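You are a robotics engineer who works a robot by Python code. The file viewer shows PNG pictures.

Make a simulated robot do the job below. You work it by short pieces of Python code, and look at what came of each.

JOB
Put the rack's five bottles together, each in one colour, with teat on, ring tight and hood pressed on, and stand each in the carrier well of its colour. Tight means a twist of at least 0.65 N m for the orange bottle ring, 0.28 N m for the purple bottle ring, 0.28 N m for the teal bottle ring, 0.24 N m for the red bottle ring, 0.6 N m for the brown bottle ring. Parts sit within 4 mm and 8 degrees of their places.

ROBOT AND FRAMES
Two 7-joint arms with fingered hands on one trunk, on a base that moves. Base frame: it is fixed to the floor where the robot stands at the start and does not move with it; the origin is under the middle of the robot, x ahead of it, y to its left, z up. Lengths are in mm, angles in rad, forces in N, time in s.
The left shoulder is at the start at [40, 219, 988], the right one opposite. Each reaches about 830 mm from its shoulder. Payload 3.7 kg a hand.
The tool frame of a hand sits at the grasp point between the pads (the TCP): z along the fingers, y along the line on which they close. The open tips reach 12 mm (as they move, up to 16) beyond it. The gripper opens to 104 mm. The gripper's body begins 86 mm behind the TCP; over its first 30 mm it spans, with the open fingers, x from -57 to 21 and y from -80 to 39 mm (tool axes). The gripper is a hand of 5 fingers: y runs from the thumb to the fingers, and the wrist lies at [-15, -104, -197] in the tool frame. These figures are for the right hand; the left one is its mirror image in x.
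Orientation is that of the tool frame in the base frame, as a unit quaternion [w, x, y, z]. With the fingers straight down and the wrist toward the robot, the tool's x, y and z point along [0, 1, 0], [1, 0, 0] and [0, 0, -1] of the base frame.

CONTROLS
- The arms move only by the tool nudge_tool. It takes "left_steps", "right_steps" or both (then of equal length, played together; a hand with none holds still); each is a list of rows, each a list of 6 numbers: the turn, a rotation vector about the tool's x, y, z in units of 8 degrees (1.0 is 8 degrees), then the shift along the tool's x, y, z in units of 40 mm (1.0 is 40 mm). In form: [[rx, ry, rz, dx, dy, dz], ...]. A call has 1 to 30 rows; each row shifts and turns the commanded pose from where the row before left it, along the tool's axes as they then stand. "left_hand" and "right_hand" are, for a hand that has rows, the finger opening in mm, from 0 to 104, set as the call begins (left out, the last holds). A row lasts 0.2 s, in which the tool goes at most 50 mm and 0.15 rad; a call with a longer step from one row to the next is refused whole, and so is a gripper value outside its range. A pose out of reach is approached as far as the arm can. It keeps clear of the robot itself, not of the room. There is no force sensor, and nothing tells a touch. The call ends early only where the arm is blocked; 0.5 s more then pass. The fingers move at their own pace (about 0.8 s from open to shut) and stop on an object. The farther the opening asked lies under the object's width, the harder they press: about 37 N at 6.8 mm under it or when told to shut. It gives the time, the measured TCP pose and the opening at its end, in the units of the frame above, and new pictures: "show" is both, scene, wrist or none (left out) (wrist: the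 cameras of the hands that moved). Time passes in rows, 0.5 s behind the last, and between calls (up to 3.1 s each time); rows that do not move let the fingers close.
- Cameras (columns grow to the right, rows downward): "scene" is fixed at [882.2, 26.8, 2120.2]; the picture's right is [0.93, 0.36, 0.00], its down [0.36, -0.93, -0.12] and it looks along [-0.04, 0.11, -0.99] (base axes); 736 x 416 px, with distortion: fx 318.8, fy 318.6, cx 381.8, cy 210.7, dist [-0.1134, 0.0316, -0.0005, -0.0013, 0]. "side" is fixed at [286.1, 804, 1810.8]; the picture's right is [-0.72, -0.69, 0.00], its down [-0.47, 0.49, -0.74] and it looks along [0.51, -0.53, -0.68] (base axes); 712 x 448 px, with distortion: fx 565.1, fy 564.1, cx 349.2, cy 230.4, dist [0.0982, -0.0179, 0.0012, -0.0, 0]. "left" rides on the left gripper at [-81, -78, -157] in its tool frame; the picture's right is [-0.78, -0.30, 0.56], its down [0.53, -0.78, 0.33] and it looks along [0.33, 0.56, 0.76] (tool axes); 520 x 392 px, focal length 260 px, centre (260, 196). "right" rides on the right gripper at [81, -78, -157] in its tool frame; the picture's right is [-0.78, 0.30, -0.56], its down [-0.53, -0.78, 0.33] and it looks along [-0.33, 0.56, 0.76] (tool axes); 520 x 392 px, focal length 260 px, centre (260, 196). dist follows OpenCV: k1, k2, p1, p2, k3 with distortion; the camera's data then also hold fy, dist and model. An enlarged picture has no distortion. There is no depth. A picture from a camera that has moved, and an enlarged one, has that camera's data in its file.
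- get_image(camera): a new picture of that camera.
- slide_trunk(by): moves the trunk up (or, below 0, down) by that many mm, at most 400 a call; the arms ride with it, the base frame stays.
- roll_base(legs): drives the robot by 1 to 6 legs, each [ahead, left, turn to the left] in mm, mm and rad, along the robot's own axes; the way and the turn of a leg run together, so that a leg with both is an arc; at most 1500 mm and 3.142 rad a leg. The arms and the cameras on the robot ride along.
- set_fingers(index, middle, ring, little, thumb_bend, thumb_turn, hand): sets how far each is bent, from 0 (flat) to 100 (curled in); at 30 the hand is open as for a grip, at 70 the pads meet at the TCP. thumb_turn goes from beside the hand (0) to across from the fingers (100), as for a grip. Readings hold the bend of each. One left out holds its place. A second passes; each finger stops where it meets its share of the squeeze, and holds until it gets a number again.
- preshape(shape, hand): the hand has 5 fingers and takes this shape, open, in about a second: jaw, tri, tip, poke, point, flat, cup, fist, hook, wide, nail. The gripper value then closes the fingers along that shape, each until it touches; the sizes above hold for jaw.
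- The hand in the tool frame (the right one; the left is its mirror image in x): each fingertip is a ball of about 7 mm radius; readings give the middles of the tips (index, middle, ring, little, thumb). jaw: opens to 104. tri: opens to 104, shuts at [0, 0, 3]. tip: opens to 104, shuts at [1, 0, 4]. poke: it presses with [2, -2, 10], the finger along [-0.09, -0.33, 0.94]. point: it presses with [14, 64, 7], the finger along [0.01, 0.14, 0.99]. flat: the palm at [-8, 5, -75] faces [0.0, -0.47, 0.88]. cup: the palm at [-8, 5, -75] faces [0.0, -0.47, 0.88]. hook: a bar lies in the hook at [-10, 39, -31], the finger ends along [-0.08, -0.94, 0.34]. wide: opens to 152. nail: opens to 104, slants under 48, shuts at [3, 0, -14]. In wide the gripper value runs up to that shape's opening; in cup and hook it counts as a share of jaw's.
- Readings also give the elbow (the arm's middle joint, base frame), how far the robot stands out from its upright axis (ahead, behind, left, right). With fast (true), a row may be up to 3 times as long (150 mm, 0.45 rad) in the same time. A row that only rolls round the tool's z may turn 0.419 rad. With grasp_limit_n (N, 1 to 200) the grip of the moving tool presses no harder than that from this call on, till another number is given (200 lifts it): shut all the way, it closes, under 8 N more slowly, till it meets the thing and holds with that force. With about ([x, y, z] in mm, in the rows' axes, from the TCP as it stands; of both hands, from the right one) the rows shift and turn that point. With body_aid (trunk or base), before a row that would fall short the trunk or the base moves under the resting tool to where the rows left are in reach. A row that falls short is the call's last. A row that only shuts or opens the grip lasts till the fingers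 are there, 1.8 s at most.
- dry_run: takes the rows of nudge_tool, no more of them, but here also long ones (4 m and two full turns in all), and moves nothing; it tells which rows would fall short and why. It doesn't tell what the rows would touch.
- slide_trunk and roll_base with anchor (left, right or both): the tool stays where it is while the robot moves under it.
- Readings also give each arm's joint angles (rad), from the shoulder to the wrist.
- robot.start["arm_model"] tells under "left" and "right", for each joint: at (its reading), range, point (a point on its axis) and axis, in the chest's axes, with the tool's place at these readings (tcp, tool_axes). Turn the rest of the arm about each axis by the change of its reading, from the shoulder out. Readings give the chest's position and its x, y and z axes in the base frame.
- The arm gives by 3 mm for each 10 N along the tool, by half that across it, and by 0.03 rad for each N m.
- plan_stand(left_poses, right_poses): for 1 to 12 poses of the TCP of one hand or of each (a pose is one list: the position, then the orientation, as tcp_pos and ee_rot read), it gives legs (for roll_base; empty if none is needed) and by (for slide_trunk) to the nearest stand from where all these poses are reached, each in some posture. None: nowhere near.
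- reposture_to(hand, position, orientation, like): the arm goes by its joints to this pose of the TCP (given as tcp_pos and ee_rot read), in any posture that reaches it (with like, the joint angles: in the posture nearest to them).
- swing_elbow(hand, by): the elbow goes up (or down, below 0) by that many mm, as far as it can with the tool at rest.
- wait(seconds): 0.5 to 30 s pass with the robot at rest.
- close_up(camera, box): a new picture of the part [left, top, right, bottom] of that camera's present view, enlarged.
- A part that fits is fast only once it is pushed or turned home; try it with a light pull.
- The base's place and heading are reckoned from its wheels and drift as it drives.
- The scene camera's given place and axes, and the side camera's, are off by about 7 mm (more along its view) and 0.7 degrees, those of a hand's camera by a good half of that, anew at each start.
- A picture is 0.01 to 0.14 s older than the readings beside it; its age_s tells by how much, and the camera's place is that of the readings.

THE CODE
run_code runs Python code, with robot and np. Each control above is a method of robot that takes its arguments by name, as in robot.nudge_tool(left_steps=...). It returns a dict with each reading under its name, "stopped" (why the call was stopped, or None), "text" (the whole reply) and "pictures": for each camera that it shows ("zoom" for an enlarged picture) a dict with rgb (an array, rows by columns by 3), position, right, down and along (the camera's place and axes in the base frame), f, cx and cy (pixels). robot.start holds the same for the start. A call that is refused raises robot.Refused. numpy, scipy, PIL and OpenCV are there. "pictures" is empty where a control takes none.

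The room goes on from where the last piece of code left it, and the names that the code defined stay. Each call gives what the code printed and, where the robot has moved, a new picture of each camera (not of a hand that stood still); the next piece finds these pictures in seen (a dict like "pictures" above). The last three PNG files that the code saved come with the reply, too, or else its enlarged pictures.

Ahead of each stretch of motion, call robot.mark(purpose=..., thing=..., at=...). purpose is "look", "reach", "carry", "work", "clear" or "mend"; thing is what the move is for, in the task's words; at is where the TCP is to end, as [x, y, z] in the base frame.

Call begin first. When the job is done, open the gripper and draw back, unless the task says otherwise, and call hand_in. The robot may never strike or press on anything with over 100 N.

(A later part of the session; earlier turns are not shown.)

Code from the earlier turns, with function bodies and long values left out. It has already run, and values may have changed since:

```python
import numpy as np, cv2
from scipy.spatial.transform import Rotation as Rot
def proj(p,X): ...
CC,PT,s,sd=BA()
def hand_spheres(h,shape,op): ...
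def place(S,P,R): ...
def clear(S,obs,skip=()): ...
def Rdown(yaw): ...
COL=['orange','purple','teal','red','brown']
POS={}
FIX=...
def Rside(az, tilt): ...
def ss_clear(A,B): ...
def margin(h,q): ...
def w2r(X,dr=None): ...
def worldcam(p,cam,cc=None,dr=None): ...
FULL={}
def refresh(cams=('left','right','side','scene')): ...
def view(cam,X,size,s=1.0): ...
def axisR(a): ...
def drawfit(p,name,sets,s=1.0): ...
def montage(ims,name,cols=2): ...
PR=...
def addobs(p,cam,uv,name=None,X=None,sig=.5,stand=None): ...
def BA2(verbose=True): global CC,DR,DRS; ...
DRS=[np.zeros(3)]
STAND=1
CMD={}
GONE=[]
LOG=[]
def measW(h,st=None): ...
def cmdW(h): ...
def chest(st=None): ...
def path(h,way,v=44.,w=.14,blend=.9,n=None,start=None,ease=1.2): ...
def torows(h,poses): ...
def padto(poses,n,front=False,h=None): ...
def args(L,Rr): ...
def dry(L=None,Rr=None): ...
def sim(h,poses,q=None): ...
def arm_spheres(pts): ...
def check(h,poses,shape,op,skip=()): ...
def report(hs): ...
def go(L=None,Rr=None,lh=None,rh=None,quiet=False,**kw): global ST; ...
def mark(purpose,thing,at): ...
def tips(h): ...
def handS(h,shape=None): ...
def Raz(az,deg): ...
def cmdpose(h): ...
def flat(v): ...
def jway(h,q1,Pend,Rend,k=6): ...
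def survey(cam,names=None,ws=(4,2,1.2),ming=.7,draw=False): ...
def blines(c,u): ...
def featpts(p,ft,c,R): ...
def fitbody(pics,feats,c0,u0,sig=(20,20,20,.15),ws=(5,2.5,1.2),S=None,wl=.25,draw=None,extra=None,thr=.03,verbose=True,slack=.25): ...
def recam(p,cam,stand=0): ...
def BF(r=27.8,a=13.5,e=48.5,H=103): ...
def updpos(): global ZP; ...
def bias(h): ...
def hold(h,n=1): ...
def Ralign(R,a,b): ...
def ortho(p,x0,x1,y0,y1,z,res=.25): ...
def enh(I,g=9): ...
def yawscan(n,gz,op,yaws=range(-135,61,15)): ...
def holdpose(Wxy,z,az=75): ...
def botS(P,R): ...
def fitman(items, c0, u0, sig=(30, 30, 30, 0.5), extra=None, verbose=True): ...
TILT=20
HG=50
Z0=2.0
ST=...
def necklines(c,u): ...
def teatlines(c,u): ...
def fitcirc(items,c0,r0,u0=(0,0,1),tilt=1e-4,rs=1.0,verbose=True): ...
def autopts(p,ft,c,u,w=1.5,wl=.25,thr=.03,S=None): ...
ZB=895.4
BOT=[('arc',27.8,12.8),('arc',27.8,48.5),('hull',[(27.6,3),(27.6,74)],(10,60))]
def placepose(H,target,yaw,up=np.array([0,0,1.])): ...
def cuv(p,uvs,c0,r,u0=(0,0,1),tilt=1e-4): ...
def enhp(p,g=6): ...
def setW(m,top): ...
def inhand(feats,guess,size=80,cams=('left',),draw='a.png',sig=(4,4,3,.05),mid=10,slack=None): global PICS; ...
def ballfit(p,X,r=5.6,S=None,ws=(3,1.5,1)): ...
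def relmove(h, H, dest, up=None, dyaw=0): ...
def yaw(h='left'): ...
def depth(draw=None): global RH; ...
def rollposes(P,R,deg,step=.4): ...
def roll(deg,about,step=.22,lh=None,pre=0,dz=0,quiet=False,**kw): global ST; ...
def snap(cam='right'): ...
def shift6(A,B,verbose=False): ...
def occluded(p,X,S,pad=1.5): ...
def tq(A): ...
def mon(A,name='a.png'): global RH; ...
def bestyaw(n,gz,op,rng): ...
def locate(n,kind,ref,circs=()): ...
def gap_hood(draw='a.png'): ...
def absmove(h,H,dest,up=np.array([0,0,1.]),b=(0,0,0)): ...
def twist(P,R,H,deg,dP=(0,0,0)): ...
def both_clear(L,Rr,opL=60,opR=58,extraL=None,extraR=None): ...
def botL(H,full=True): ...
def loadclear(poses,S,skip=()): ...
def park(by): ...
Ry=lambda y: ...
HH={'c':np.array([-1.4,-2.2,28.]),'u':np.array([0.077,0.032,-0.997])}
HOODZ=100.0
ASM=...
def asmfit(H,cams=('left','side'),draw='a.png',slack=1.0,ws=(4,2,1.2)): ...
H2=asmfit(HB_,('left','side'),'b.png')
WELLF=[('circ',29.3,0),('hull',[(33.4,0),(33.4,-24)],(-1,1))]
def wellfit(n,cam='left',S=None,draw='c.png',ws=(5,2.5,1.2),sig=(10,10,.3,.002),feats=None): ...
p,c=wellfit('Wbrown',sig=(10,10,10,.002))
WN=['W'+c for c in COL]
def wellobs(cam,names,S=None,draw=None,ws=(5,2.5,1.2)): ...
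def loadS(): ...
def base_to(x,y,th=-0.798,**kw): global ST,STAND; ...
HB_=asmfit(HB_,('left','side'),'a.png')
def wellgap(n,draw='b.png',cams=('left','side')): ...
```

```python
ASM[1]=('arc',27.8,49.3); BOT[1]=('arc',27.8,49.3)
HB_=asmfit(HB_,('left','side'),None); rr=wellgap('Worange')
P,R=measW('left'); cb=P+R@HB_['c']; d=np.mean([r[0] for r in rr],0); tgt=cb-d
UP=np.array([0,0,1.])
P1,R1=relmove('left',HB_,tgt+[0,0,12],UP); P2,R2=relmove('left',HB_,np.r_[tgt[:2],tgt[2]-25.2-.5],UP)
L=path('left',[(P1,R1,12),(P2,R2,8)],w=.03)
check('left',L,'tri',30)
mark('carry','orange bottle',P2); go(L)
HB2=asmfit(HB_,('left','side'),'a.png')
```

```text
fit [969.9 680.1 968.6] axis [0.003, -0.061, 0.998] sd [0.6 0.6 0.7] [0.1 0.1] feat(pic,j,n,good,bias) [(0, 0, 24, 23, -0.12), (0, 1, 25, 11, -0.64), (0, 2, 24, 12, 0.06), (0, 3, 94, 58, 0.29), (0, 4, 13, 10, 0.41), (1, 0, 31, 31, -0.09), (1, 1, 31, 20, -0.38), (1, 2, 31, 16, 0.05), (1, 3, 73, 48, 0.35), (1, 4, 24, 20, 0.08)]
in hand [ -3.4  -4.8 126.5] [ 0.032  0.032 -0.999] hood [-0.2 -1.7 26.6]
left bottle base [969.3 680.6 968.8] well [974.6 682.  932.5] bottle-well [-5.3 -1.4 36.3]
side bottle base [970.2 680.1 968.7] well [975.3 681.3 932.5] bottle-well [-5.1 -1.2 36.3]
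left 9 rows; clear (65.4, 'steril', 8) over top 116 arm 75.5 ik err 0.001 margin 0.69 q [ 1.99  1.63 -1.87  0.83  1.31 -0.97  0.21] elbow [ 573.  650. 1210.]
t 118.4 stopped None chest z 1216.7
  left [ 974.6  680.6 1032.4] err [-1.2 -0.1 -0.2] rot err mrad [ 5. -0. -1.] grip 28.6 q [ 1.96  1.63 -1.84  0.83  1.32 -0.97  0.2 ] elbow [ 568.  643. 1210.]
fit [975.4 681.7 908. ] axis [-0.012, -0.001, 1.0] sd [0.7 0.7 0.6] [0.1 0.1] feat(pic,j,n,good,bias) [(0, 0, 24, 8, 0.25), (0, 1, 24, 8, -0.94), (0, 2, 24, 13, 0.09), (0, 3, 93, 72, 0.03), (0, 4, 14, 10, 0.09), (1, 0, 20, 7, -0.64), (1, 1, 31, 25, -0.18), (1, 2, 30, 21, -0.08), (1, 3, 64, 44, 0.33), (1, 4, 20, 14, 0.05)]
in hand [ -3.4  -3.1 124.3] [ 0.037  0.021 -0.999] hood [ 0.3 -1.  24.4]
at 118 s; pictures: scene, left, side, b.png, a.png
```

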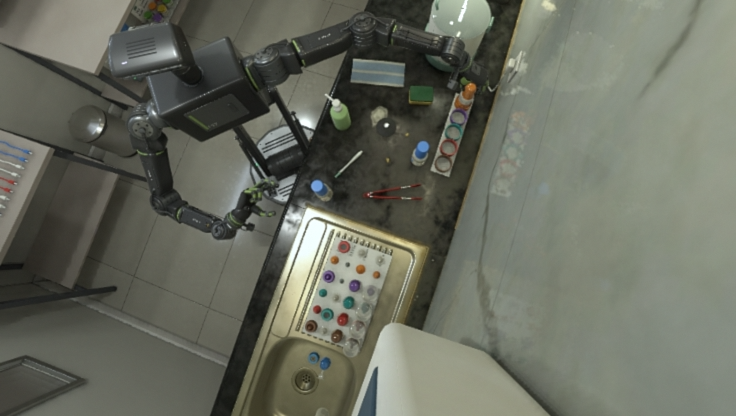

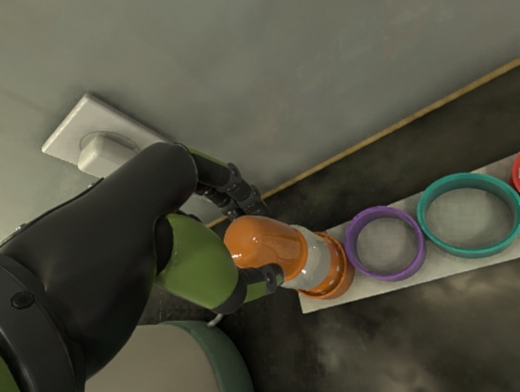

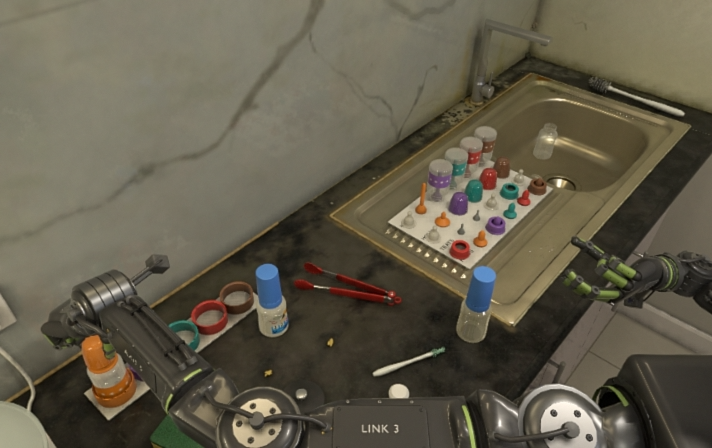

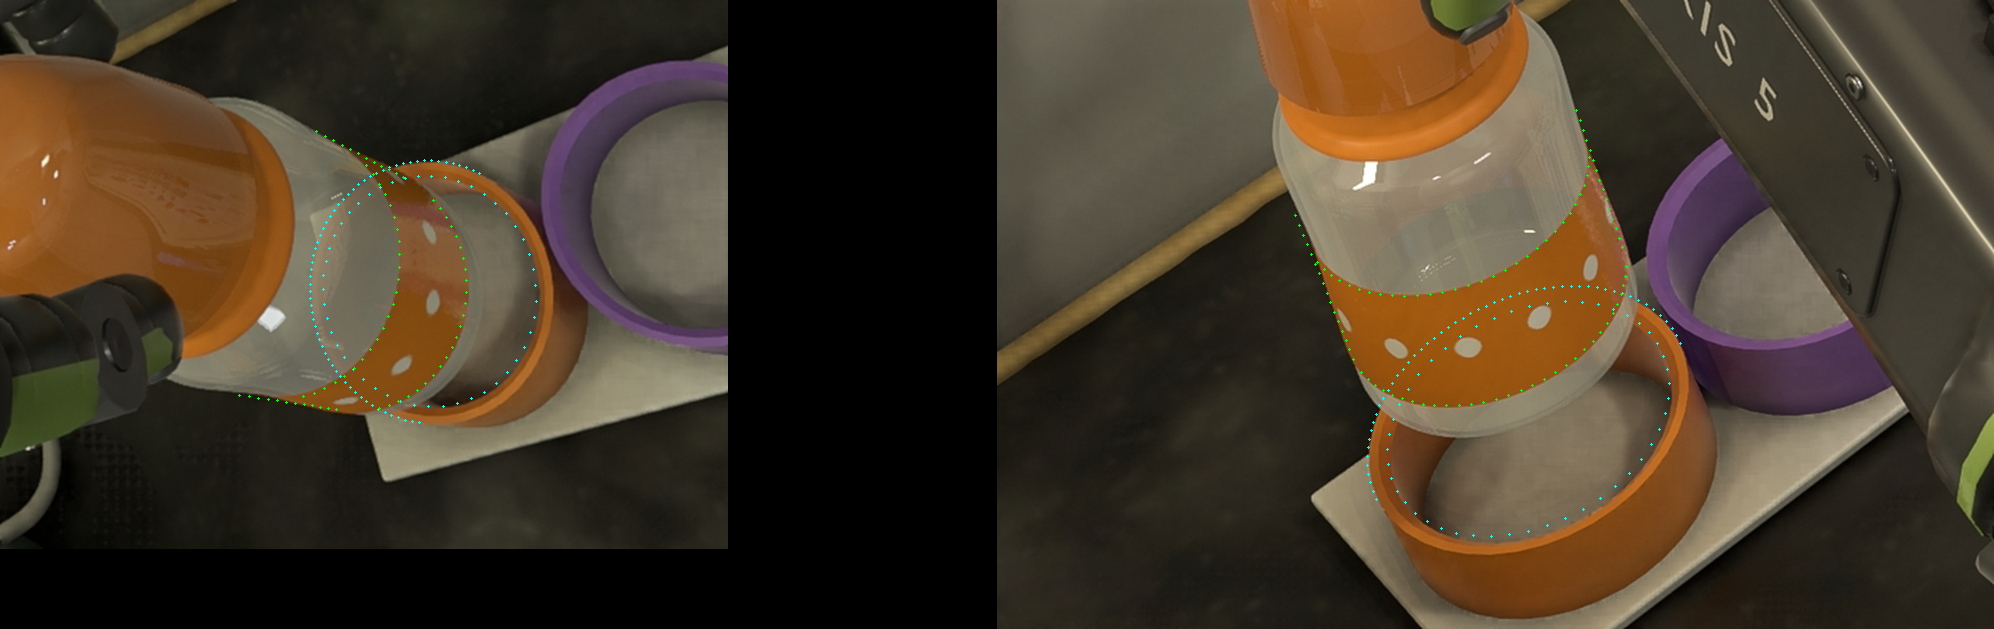

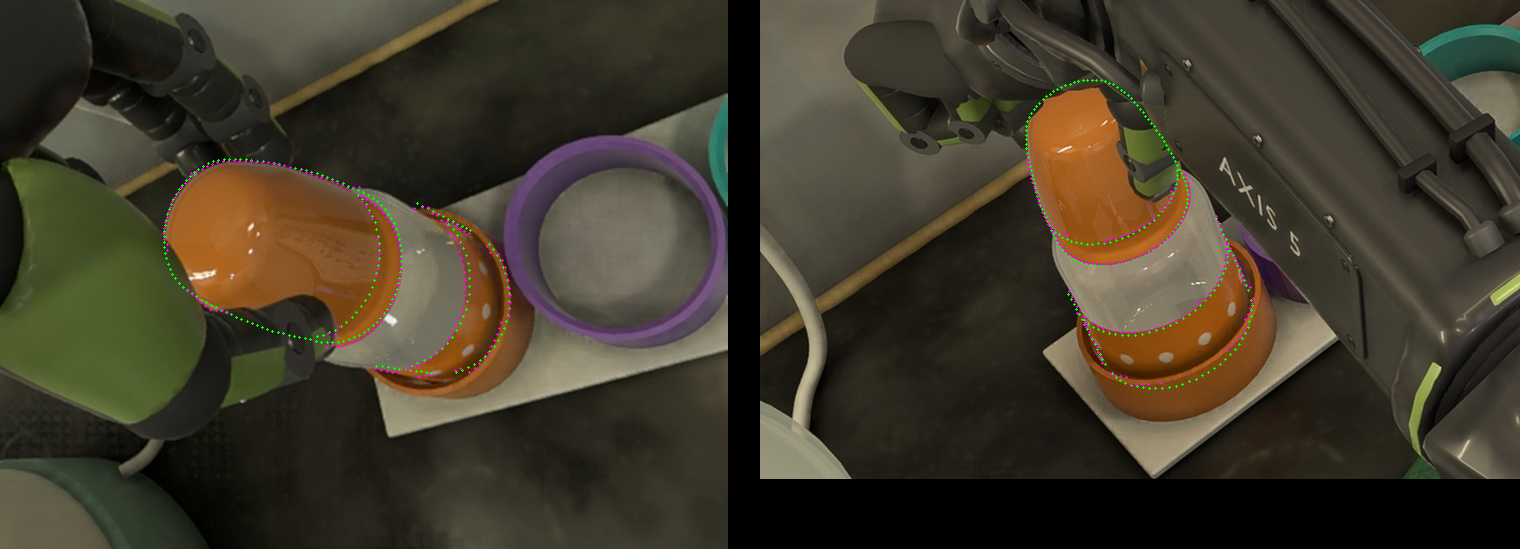

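```python
def placed(c): w=PT['W'+c]; FIX['placed_'+c]=[(w[0],w[1],907,990,27.7),(w[0],w[1],990,1030,23),(w[0],w[1],1030,1054,20)]
placed('orange')
BYS={c:136.7+POS['hood_'+c][1]-POS['hood_orange'][1] for c in COL}; print(BYS)
def back_path(nxt):
    P,R=cmdW('left'); by=ST['robot x, y, heading'][1]; dy=by-BYS[nxt]
    Ph=np.r_[POS['bottle_'+nxt]+[0,dy],1055.]
    way=[(P+[0,0,42],R,16),(np.array([P[0]-5,P[1]-70,1108.]),Rdown(5))]
    if P[1]>560: way.append((np.array([960,430,1115.]),Rdown(-8)))
    way+=[((Ph+np.array([960,330,1115]))/2,Rdown(-20)),(Ph,Rdown(-28))]
    return [(P-[0,0,.8],R)]*2+path('left',way,v=44,w=.12,blend=1.6),Ph
L,Ph=back_path('purple')
check('left',L,'tri',76); dry(L)
for i,x in enumerate(sim('left',L)):
    if i%3==0: print(i,L[i][0].round(),x[2][3].round(),clear(arm_spheres(x[2]),FIX),clear(place(hand_spheres('left','tri',76),*L[i]),FIX))
```

```text
{'orange': np.float64(136.7), 'purple': np.float64(70.86245797998055), 'teal': np.float64(5.050867765106204), 'red': np.float64(-60.990290937138894), 'brown': np.float64(-126.96128263544554)}
left 21 rows; clear (7.7, 'placed_orange', 0) over top 115 arm 75.3 ik err 0.000 margin 0.72 q [ 1.75  0.74 -1.78  1.07  1.31 -1.04  0.74] elbow [ 658.  394. 1255.]
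dry: every row is in reach
0 [ 976.  681. 1032.] [ 573.  648. 1211.] (75.3, 'steril') (7.7, 'placed_orange')
3 [ 976.  681. 1050.] [ 575.  646. 1213.] (80.3, 'steril') (15.3, 'placed_orange')
6 [ 972.  625. 1100.] [ 582.  638. 1221.] (83.4, 'soap') (50.1, 'placed_orange')
9 [ 964.  499. 1112.] [ 596.  620. 1231.] (82.8, 'soap') (83.9, 'blueA')
12 [ 951.  373. 1107.] [ 622.  580. 1246.] (82.1, 'soap') (33.6, 'blueA')
15 [ 932.  247. 1091.] [ 647.  515. 1258.] (82.1, 'soap') (99.8, 'blueA')
18 [ 904.  125. 1066.] [ 660.  431. 1259.] (82.1, 'soap') (200.5, 'blueA')
at 118 s; pictures: scene, side
```

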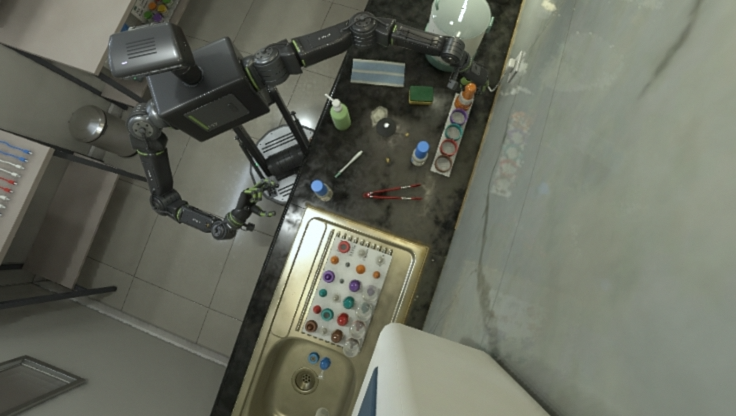

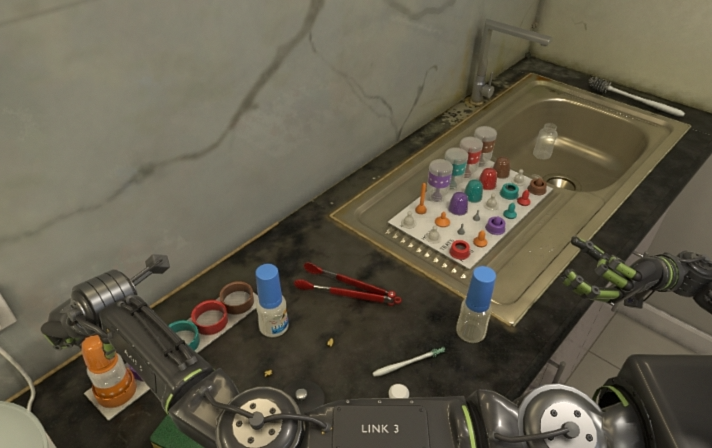

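```python
def leave_well(nxt):
    P,R=cmdW('left'); by=ST['robot x, y, heading'][1]
    mark('clear',nxt[0]+' bottle',P+[0,0,50])
    go([(P-[0,0,.8],R)]*2+path('left',[(P+[0,0,50],R,18)]),lh=76,quiet=True)
    P,R=cmdW('left'); dy=by-BYS[nxt[1]]; Ph=np.r_[POS['bottle_'+nxt[1]]+[0,dy],1055.]
    way=[(np.array([P[0]-3,P[1]-70,1108.]),Rdown(5))]
    if P[1]>560: way.append((np.array([962,430,1115.]),Rdown(-8)))
    way+=[((Ph+np.array([965,330,1115]))/2,Rdown(-20)),(Ph,Rdown(-28))]
    L=path('left',way,v=44,w=.12,blend=1.6); check('left',L,'tri',76)
    mark('reach',nxt[1]+' bottle',Ph); go(L,quiet=True)
    mark('reach',nxt[1]+' bottle',Ph-[0,dy,0]); base_to(155.3,BYS[nxt[1]])
leave_well(('orange','purple'))
survey('left',ws=(8,4,2,1.2),draw=True); survey('right',ws=(8,4,2,1.2))
```

```text
left 16 rows; clear (31.7, 'placed_orange', 0) over top 138 arm 81.0 ik err 0.000 margin 0.76 q [ 1.74  0.75 -1.76  1.07  1.3  -1.05  0.74] elbow [ 659.  394. 1253.]
base [156.7, 64.4, -0.797]
t 127.2 stopped None chest z 1218.9
  left [ 894.9 -154.8 1056.4] err [ 1.  -0.5  0.6] rot err mrad [2. 4. 1.] grip 75.4 q [ 1.74  0.76 -1.77  1.1   1.29 -1.05  0.75] elbow [ 658.  161. 1260.]
  right [ 489.5 -192.4 1110.3] err [ 1.1  0.2 -0.3] rot err mrad [ 1.  1. -1.] grip 74.8 q [ 0.64  0.52 -0.82  1.75 -0.58  0.96 -0.12] elbow [  51. -346. 1004.]
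left [('Hpurple', -0.8, 1.5), ('Hteal', -1.1, 1.6), ('Hred', -1.4, 2.0), ('Hbrown', -1.3, 2.3)]
right []
at 127 s; pictures: scene, right, left, side
```

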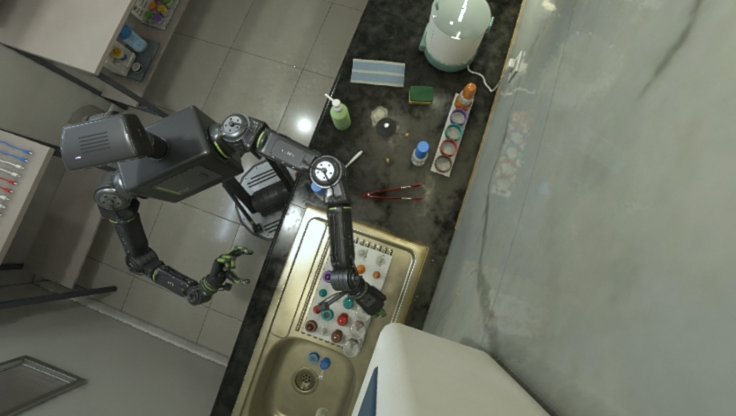

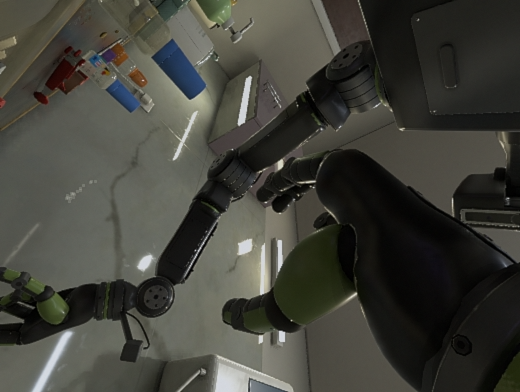

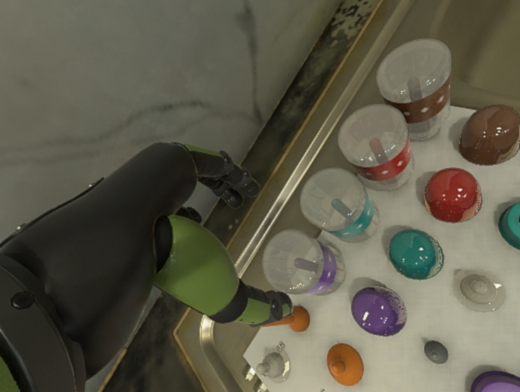

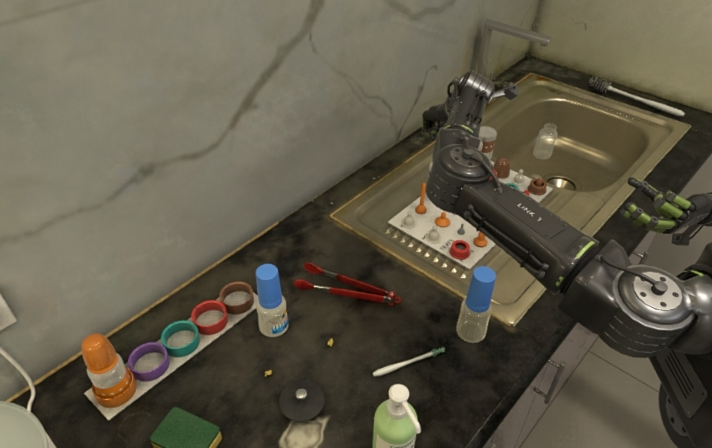

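```python
BA2(); updpos()
def bottlefit(c,draw='a.png'):
    refresh(['left']); X=np.r_[POS['bottle_'+c],1005.8]; p=view('left',X-[0,0,35],130,1.4)
    ft=[('arc',27.8,12.8),('arc',27.8,49.3),('hull',[(24.7,0),(26.9,1),(27.7,3),(27.7,74)],(-1,60))]
    cb,ub=fitbody([p],ft,X,[0,0,-1],sig=(4,4,.5,.04),S=handS('left'),draw=draw,ws=(4,2,1.2)); print('vs map',(cb-X).round(1)); return cb,ub
cb,ub=bottlefit('purple')
def rightgrip(cb,ub,az=74):
    """right tool pose round a bottle whose base centre is cb and axis ub (either way up)"""
    R=Rside(az,TILT)
    if ub[2]<0: R=Raz(47,180)@R
    R=Ralign(R,np.array([0,0,np.sign(ub[2])]),ub); return cb+ub*HG-R[:,2]*Z0,R
HLp=np.array([625.,-70-66,1125]); A=hand_spheres('left','tri',52)
for y in (-90,-105,-122,-135,-150,-165):
    Pr,Rr_=rightgrip(HLp+[0,0,10],np.array([0,0,-1.]))
    print(y,[round(ss_clear(place(A,HLp,Rdown(y)),place(hand_spheres('right','tri',op),Pr-flat(Rr_[:,2])*b,Rr_))) for op,b in ((80,60),(80,30),(80,0),(52,0))],round(ss_clear(place(hand_spheres('left','tri',76),HLp,Rdown(y)),place(hand_spheres('right','tri',52),Pr,Rr_))))
```

```text
scene [ 0.38  0.08 -0.38] [ -8.9   3.6 -10.6] sd [0.13 0.15 0.09] [3.1 2.6 1.1] rms 0.59
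side [ 0.11 -0.53 -0.21] [-6.4 -1.1  1.1] sd [0.08 0.09 0.09] [1.9 1.7 1.6] rms 0.38
left [ 0.42 -0.07 -0.01] [ 4.2  1.1 -1.2] sd [0.07 0.08 0.07] [0.5 0.5 0.6] rms 0.44
right [ 0.15  0.12 -0.29] [ 0.8 -1.7 -0.7] sd [0.09 0.09 0.07] [0.7 0.6 0.7] rms 0.57
drift [2.506 1.576] 0.0038
outliers [('Rteal', 'right', np.int64(0), [3.2, 1.3]), ('Rbrown', 'right', np.int64(0), [0.3, 2.6])]
fit [ 891.3 -149.9 1005.9] axis [0.039, 0.017, -0.999] sd [0.3 0.3 0.3] [0.3 0.3] feat(pic,j,n,good,bias) [(0, 0, 23, 23, 0.03), (0, 1, 22, 22, -0.01), (0, 2, 61, 57, 0.02)]
vs map [-0.5 -0.3  0.1]
-90 [41, 26, 18, 14] 18
-105 [39, 27, 24, 19] 23
-122 [40, 26, 18, 18] 18
-135 [39, 27, 14, 14] 10
-150 [40, 32, 11, 11] 3
-165 [38, 29, 11, 11] 3
at 127 s; pictures: a.png
```

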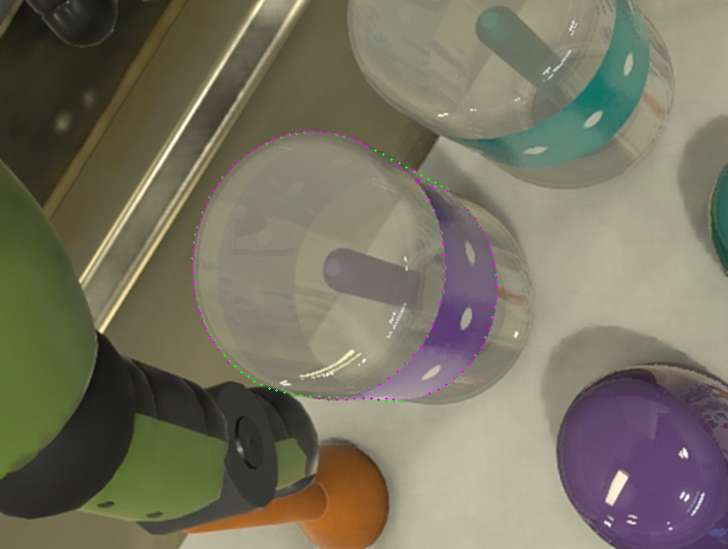

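```python
def take_bottle(c,xy):
    G=np.r_[xy,996.]; b=bias('left')*.7; b[2]=0
    L=path('left',[(G-b+[0,0,25],Rdown(-28),25),(G-b,Rdown(-28),14)]); check('left',L,'tri',76,skip=['bottle_'+c,'bpeg_'+c])
    mark('reach',c+' bottle',G); go(L)
    go(hold('left',1),lh=0,grasp_limit_n=14,quiet=True); print(ST['t'],ST['left_grip_width'],tips('left')[[0,1,4]].tolist())
take_bottle('purple',np.array([891.9,-149.7]))
GONE.append('bottle_purple')
```

```text
left 5 rows; clear (13.7, 'bottle_teal', 4) over top 80 arm 96.9 ik err 0.001 margin 0.76 q [ 1.65  0.79 -1.8   1.14  1.23 -0.94  0.83] elbow [ 665.  168. 1232.]
t 128.5 stopped None chest z 1218.7
  left [ 889.5 -149.9  995. ] err [-1.7 -0.6 -1. ] rot err mrad [4. 0. 6.] grip 75.4 q [ 1.64  0.79 -1.78  1.15  1.21 -0.96  0.83] elbow [ 660.  169. 1230.]
130.0 48.7 [[-8.6, 32.4, 3.9], [9.1, 30.6, 3.9], [-0.1, -33.2, 2.9]]
at 130 s; pictures: scene, left, side
```

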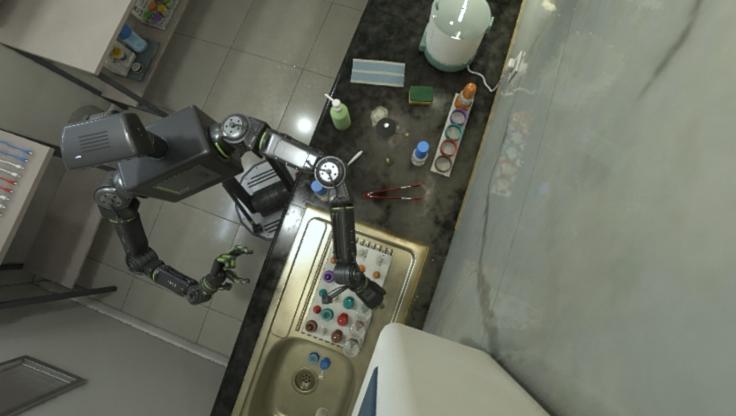

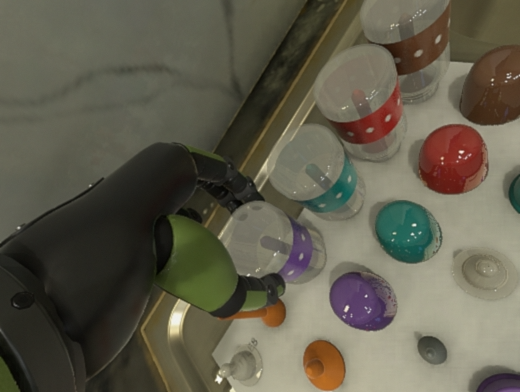

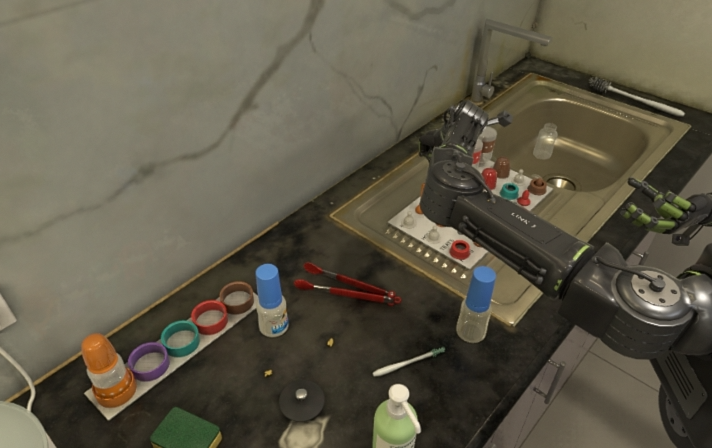

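```python
BINV=[('arc',27.8,12.8),('arc',27.8,49.3),('hull',[(24.7,0),(26.9,1),(27.7,3),(27.7,74)],(-1,68))]
def bring_bottle(c):
    global HLp
    by=ST['robot x, y, heading'][1]; HLp=np.array([625.,by-205,1125]); P,R=cmdW('left')
    L=path('left',[(P+[0,0,20],R,14),(P+[0,0,108],R,30),(P+[-50,3,127],Rdown(-42)),(HLp,Rdown(-110))],v=36,w=.13,blend=1.4)
    Pr,Rg=rightgrip(HLp+[0,0,10],np.array([0,0,-1.])); Pr=Pr-flat(Rg[:,2])*75
    Rr=path('right',[(Pr,Rg)],v=12); Rr=padto(Rr,len(L),front=True,h='right')
    Bs=botL({'c':np.array([0,0,-10.]),'u':np.array([0,0,1.])},False)
    check('left',L,'tri',50,skip=['bpeg_'+c]); check('right',Rr,'tri',88); both_clear(L,Rr,50,88,Bs); loadclear(L[4:],Bs,skip=['bpeg_'+c])
    assert dry(L,Rr)
    mark('carry',c+' bottle',HLp); go(L,Rr,rh=88)
def fit_inv(H=None,draw='a.png'):
    refresh(['left','right']); P,R=measW('left'); H=H or {'c':np.array([0,0,-10.]),'u':np.array([0,0,1.])}
    c=P+R@H['c']; u=R@H['u']; S=np.vstack([handS('left'),handS('right')])
    pics=[view(cam,c+u*48,140,1.4) for cam in ('left','right')]
    c,u=fitbody(pics,BINV,c,u,sig=(5,5,3,.1),S=S,draw=draw,ws=(7,4,2,1.2),slack=.7)
    Hn={'c':R.T@(c-P),'u':R.T@u}; print('in left',Hn['c'].round(1),Hn['u'].round(3)); return c,u,Hn
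bring_bottle('purple')
cb,ub,BL=fit_inv()
```

```text
left 17 rows; clear (12.2, 'bottle_teal', 0) over top 84 arm 96.0 ik err 0.000 margin 0.74 q [ 1.78  1.   -1.51  1.77  1.94 -1.17 -0.35] elbow [ 660.  239. 1258.]
right 17 rows; clear (196.4, 'rpeg_teal', 16) over top 16 arm 419.3 ik err 0.000 margin 0.73 q [ 0.7   0.33 -0.89  1.52 -0.63  0.97 -0.19] elbow [ 118. -325.  994.]
between hands min 52 at 16 [246, 249, 257, 269, 279, 271, 260, 249, 237, 221, 206, 178]
load clear (18.4, 'bottle_teal') at 0
dry: every row is in reach
t 134.6 stopped None chest z 1218.6
  left [ 625.4 -140.4 1127.1] err [0.4 0.1 2.1] rot err mrad [-0. -2. -1.] grip 46.4 q [ 1.79  1.   -1.52  1.77  1.95 -1.17 -0.36] elbow [ 653.  237. 1261.]
  right [ 553.3 -167.2 1083.7] err [ 0.5 -0.4 -0.6] rot err mrad [ 2.  0. -3.] grip 86.3 q [ 0.7   0.32 -0.89  1.53 -0.63  0.96 -0.18] elbow [ 113. -325.  992.]
fit [ 627.9 -142.3 1135.6] axis [0.003, -0.017, -1.0] sd [0.5 0.5 0.5] [0.3 0.3] feat(pic,j,n,good,bias) [(0, 0, 18, 18, 0.13), (0, 1, 24, 24, -0.15), (0, 2, 46, 43, -0.03), (1, 0, 15, 15, 0.02), (1, 1, 29, 12, 0.07), (1, 2, 43, 31, -0.18)]
in left [ 3.   0.9 -8.5] [0.007 0.015 1.   ]
at 135 s; pictures: scene, right, left, side, a.png
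```

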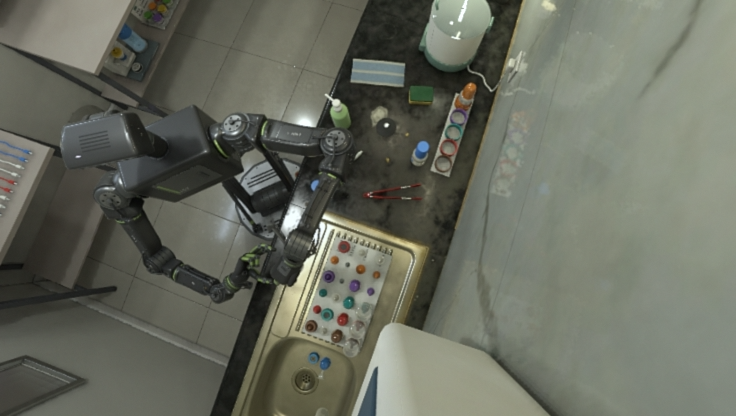

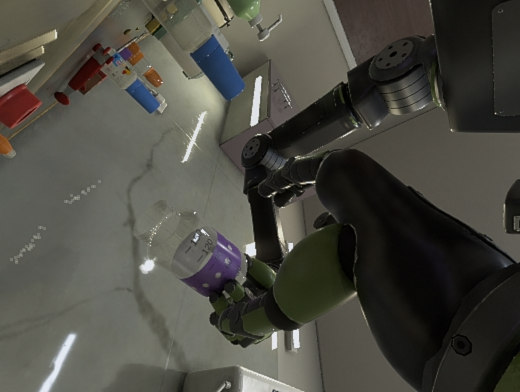

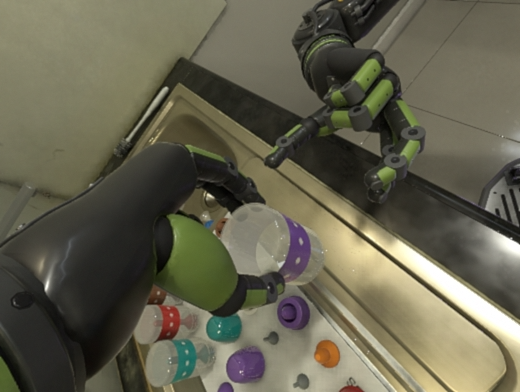

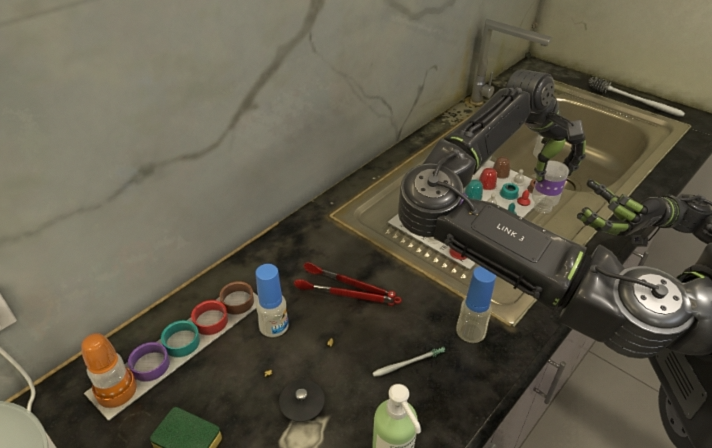

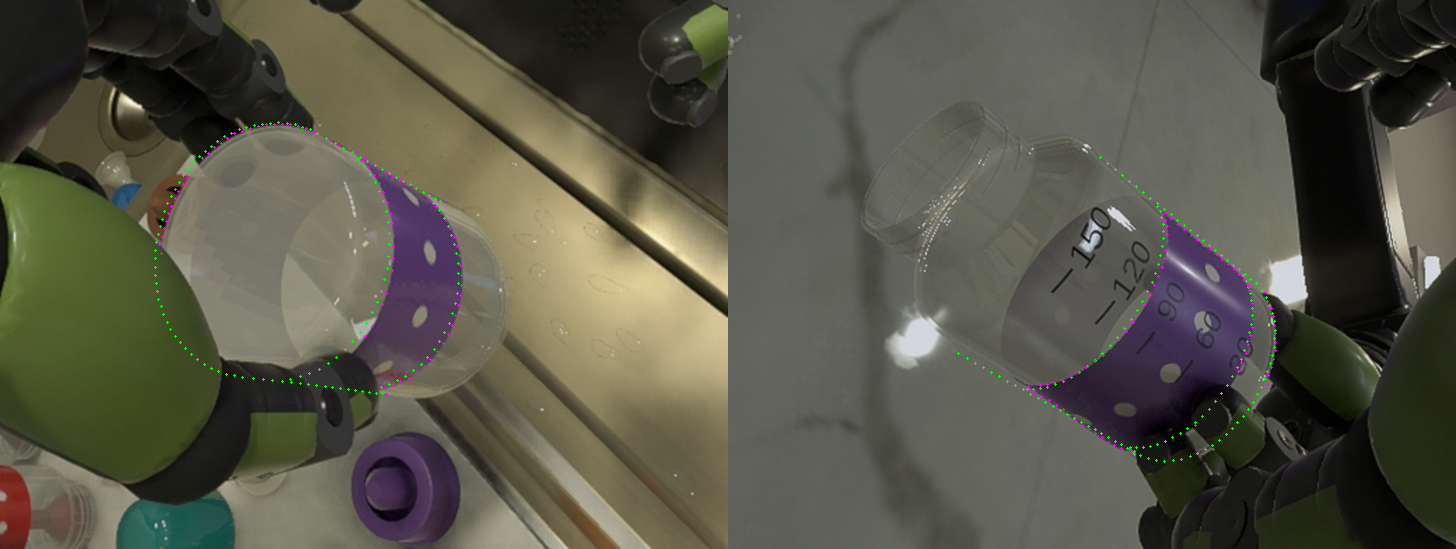

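```python
Z0=3.0
def right_take(c,cb,ub):
    Pr,Rg=rightgrip(cb,ub); b=bias('right')*.7; d=flat(Rg[:,2])
    Rr=path('right',[(Pr-b-d*40,Rg,25),(Pr-b,Rg,16)]); check('right',Rr,'tri',88); both_clear(None,Rr,48,88)
    mark('reach',c+' bottle',Pr); go(None,Rr)
    go(None,hold('right',1),rh=0,grasp_limit_n=9,quiet=True); print(ST['t'],ST['right_grip_width'],tips('right')[[0,1,4]].tolist())
def in_right(c,u):
    P,R=measW('right'); H={'c':R.T@(c-P),'u':R.T@u}; m=H['c']-H['u']*(H['c']@H['u'])
    print('in right: base',H['c'].round(1),'u',H['u'].round(3),'axis nearest TCP',m.round(1),'grip height %.1f'%(-H['c']@H['u'])); return H
right_take('purple',cb,ub)
cb,ub,BL=fit_inv(BL); BH=in_right(cb,ub)
```

```text
right 6 rows; clear (156.5, 'rpeg_teal', 5) over top 17 arm 376.4 ik err 0.001 margin 0.51 q [ 0.82  0.1  -0.93  1.23 -0.66  1.   -0.24] elbow [ 189. -300. 1011.]
between hands min 20 at 5 [48, 38, 30, 26, 22, 20]
t 136.2 stopped None chest z 1217.8
  right [ 624.2 -144.5 1084. ] err [-0.8 -0.7 -1. ] rot err mrad [ 2.  0. -3.] grip 86.3 q [ 0.81  0.11 -0.93  1.25 -0.66  0.99 -0.24] elbow [ 187. -296. 1011.]
138.5 48.8 [[8.5, 32.6, 4.1], [-7.8, 32.4, 3.5], [-0.4, -30.7, 3.0]]
fit [ 626.9 -141.1 1135. ] axis [0.036, -0.033, -0.999] sd [0.6 0.6 0.6] [0.4 0.3] feat(pic,j,n,good,bias) [(0, 0, 17, 17, 0.04), (0, 1, 15, 14, -0.16), (0, 2, 44, 41, -0.05), (1, 1, 21, 19, 0.15), (1, 2, 16, 11, -0.29)]
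in left [ 1.5  0.6 -8.2] [0.043 0.017 0.999]
in right: base [-46.7   1.6  21. ] u [ 0.948 -0.028 -0.316] axis nearest TCP [1.6 0.2 4.9] grip height 51.0
at 139 s; pictures: scene, right, side, a.png
```

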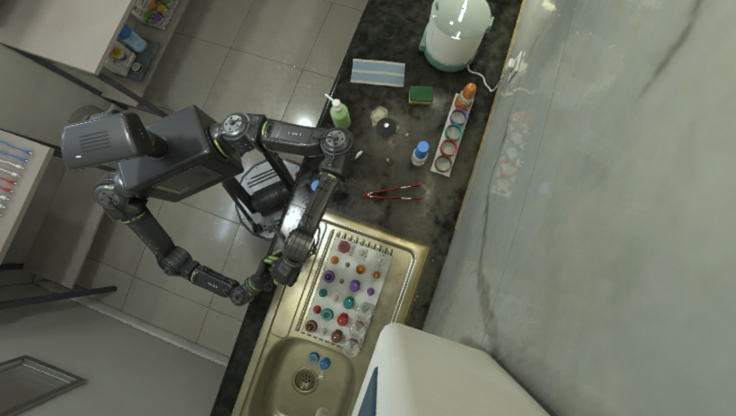

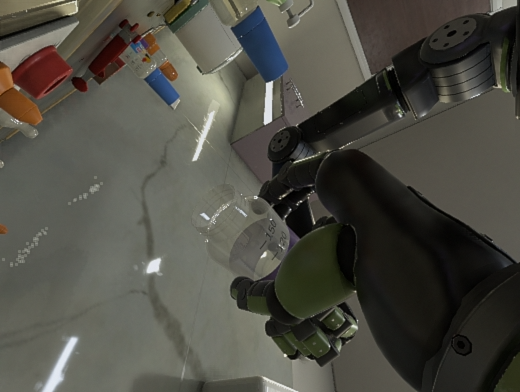

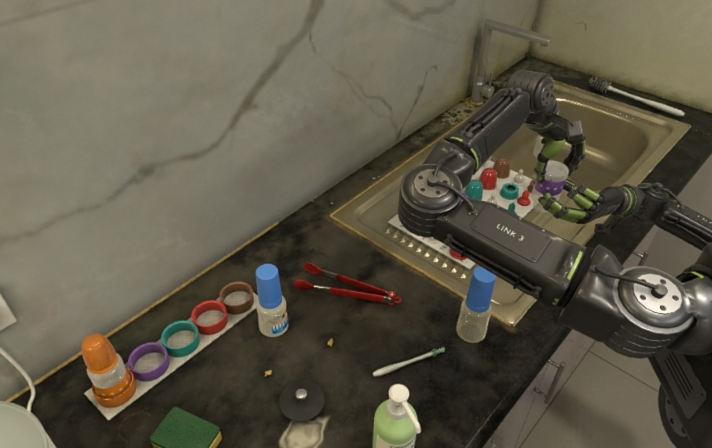

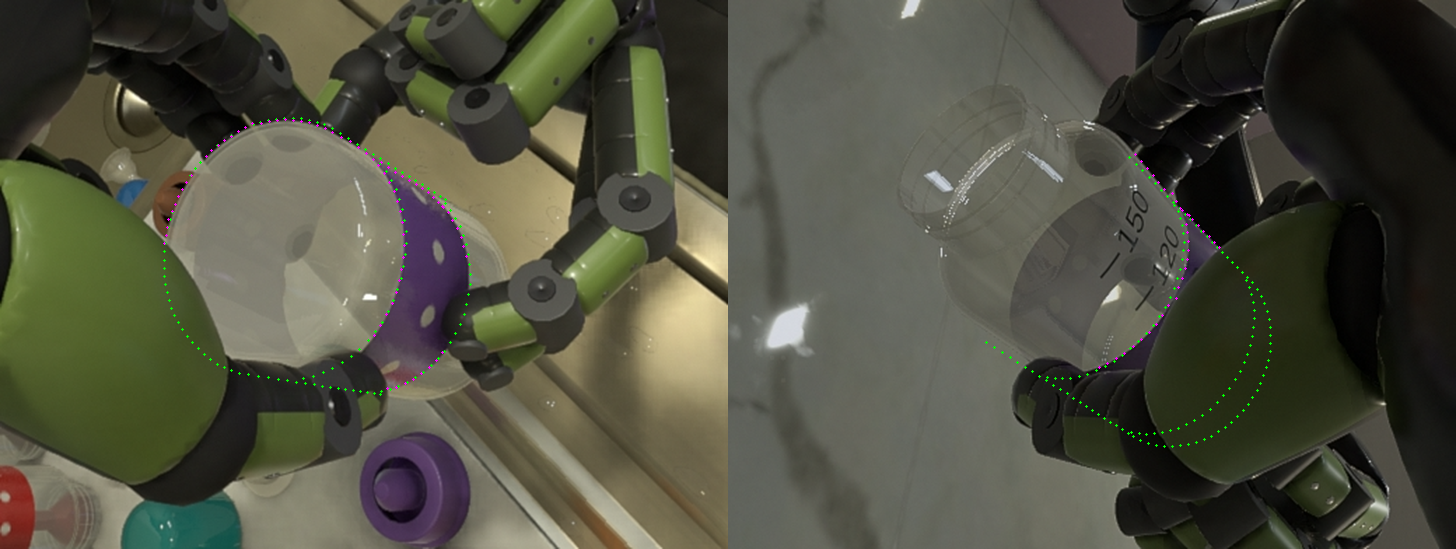

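```python
def left_release(c):
    P,R=cmdW('left'); mark('clear',c+' bottle',P+[4,2,42])
    go(hold('left',1)+path('left',[(P+[4,2,42],R,18)]),lh=68,quiet=True); print(ST['t'],ST['right_grip_width'],tips('right')[[0,1,4]].tolist())
def fit_right(H,cams=('left','right'),draw='a.png',feats=None,ws=(5,2.5,1.2),sig=(4,4,3,.06),size=140):
    refresh(cams); P,R=measW('right'); c=P+R@H['c']; u=R@H['u']; S=np.vstack([handS('left'),handS('right')])
    pics=[view(cam,c+u*48,size,1.4) for cam in cams]
    c,u=fitbody(pics,feats or BINV,c,u,sig=sig,S=S,draw=draw,ws=ws,slack=.7); return c,u,in_right(c,u)
left_release('purple')
cb,ub,BH=fit_right(BH,('left','right','side'))
```

```text
140.5 48.3 [[7.8, 32.5, 3.4], [-9.5, 32.2, 3.9], [0.4, -32.2, 3.3]]
fit [ 627.5 -140.9 1135.9] axis [0.012, -0.04, -0.999] sd [0.4 0.5 0.5] [0.3 0.2] feat(pic,j,n,good,bias) [(0, 0, 24, 24, 0.09), (0, 1, 15, 2, -0.57), (0, 2, 68, 50, 0.06), (1, 1, 21, 20, -0.03), (1, 2, 14, 11, -0.21), (2, 0, 32, 31, -0.01), (2, 1, 21, 1, -0.76), (2, 2, 75, 63, -0.12)]
in right: base [-46.7   1.7  21.2] u [ 0.94  -0.027 -0.34 ] axis nearest TCP [1.4 0.3 3.8] grip height 51.1
at 141 s; pictures: scene, left, side, a.png
```

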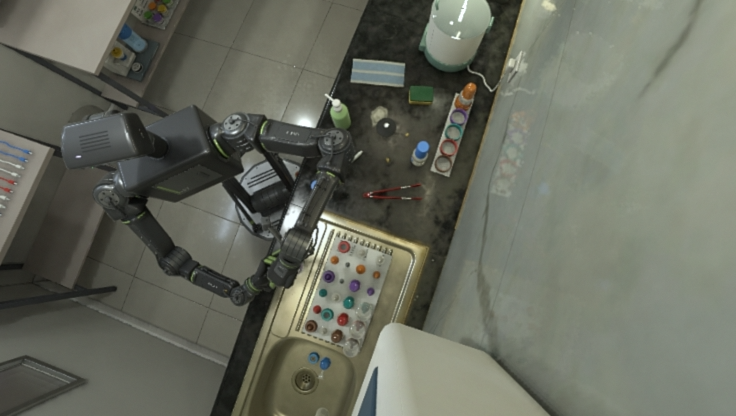

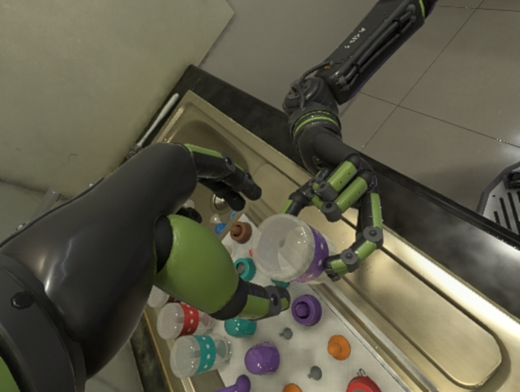

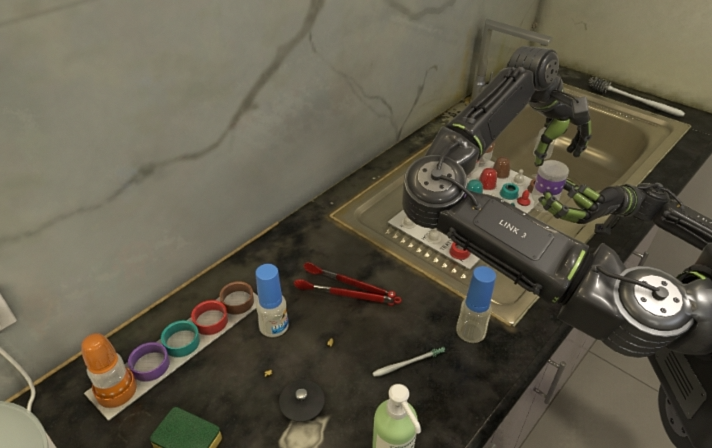

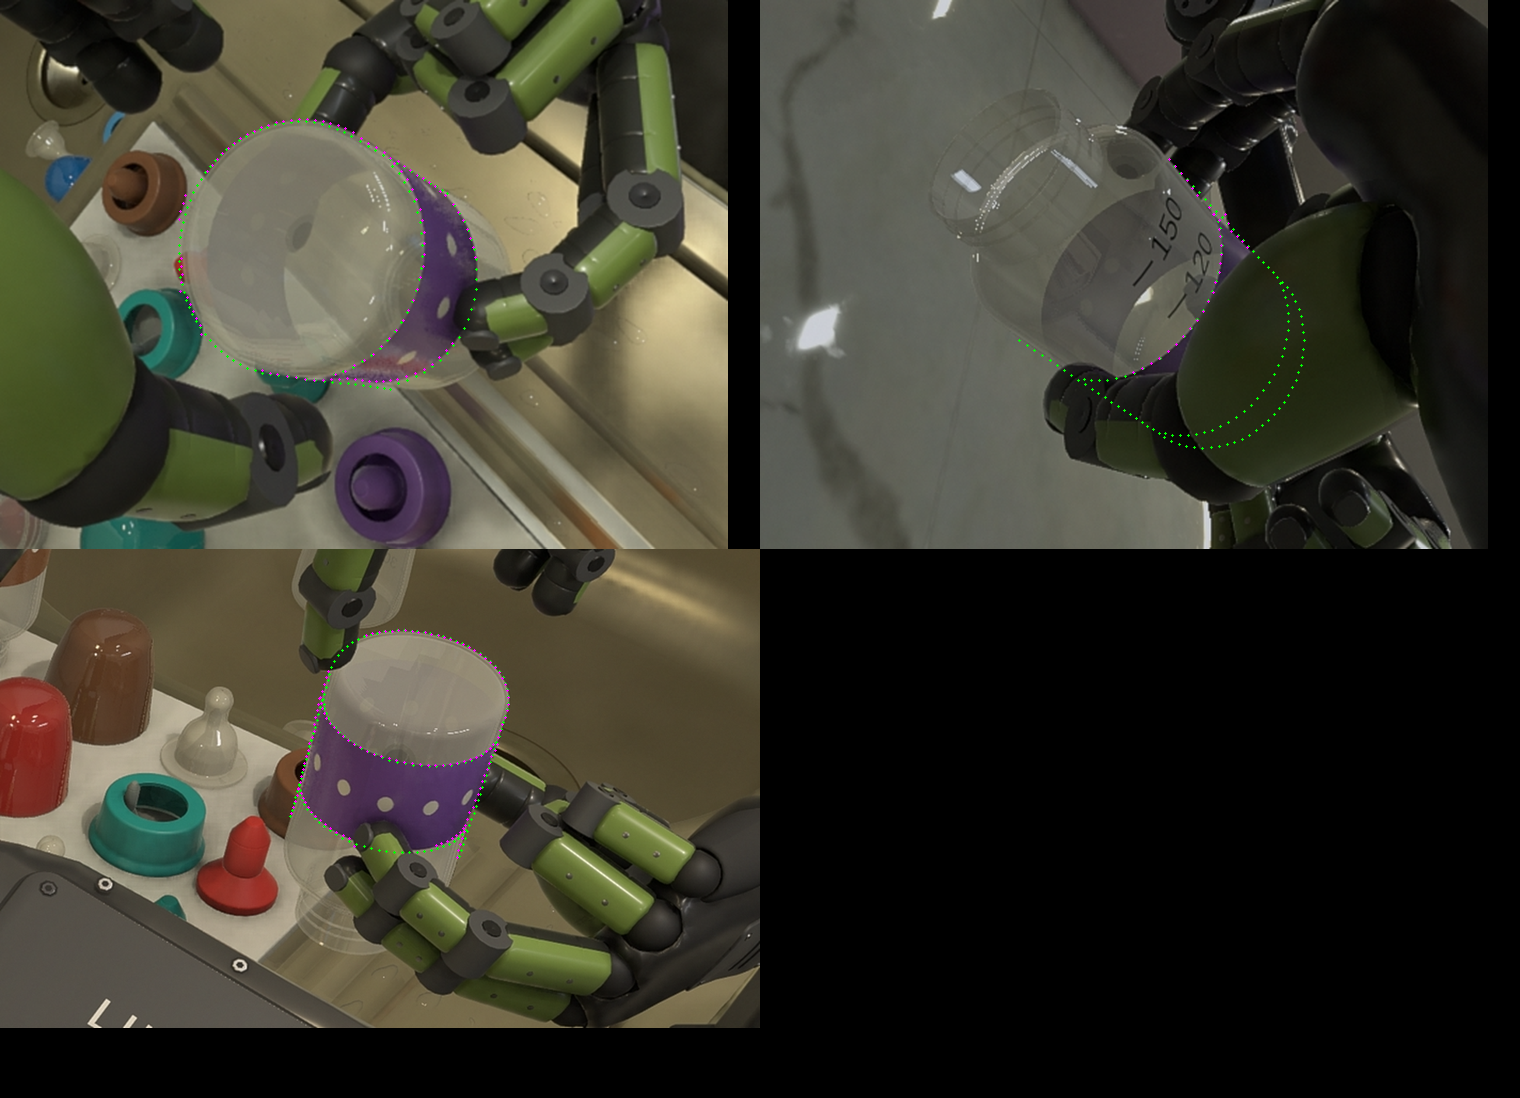

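```python
for F in (ASM,BOT,BINV): F[1]=('arc',27.8,48.5)
def Wspot():
    y=ST['robot x, y, heading'][1]-175; return np.array([609.5+(-33-y)*.027,y])
def botR(H): return np.array([[*(H['c']+H['u']*s),r] for s,r in [(s,27.7) for s in (10,20,35,50,65)]+[(88,19)]])
def plan_turnover(teat,yr=range(-135,-59,3)):
    W=Wspot(); Pe,Re=holdpose(W,ZB+9,74); P,R=cmdW('right'); way=[]
    D=R@(Raz(47,180)@Re).T; Dv=Rot.from_matrix(D).as_rotvec()
    for a,t,tz in ((150,.1,.08),(120,.28,.22),(90,.48,.4),(60,.7,.58),(30,.9,.76),(8,1,.9)):
        way.append((np.r_[P[:2]+(Pe-P)[:2]*t,P[2]+(Pe-P)[2]*tz],Rot.from_rotvec(Dv*a/180).as_matrix()@Raz(47,a)@Re))
    way.append((Pe,Re,12)); Rr=hold('right',2)+path('right',way,w=.142)
    CM=CMD['right']; CMD['right']=(w2r(Pe),Re); y=bestyaw(teat,16,38,yr); CMD['right']=CM
    P,R=cmdW('left'); T=np.r_[POS[teat],972.]
    L=path('left',[(np.r_[P[:2]+(T-P)[:2]*.45,P[2]+5],Rdown((yaw()+y)/2)),(np.r_[T[:2]-(T-P)[:2]*.05,1060],Rdown(y)),(T,Rdown(y),22)],v=30,blend=2.5)
    check('left',L,'tri',50); check('right',Rr,'tri',48); both_clear(L,Rr,68,48,None,botR(BH)); loadclear(Rr,botR(BH)); 
    print('bottle lowest',[round((place(botR(BH),*p)[:,2]-botR(BH)[:,3]).min()) for p in Rr[::3]])
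    print([round(margin('right',x[0]),2) for x in sim('right',Rr)[::3]]); dry(L,Rr); return L,Rr,W
L,Rr,W=plan_turnover('teat_2')
```

```text
teat_2 yaw -135 clear 9.6
left 15 rows; clear (29.5, 'teat_2', 14) over top 56 arm 71.6 ik err 0.001 margin 0.37 q [ 1.44  0.94 -1.49  0.89  2.17 -1.54 -1.65] elbow [ 663.  219. 1191.]
right 26 rows; clear (50.5, 'ring_purple', 25) over top 16 arm 345.4 ik err 0.001 margin 0.34 q [ 0.72  0.14 -0.98  1.38 -1.62  0.66 -2.67] elbow [ 167. -291.  988.]
between hands min 9 at 1 [17, 9, 10, 28, 45, 61, 76, 91, 104, 111, 112, 113]
load clear (68.3, 'rpeg_orange') at 25
bottle lowest [1029, 1027, 1024, 1021, 1011, 982, 949, 919, 891]
[np.float64(0.51), np.float64(0.49), np.float64(0.45), np.float64(0.43), np.float64(0.43), np.float64(0.45), np.float64(0.49), np.float64(0.52), np.float64(0.39)]
dry: every row is in reach
at 141 s; pictures: scene, side
```

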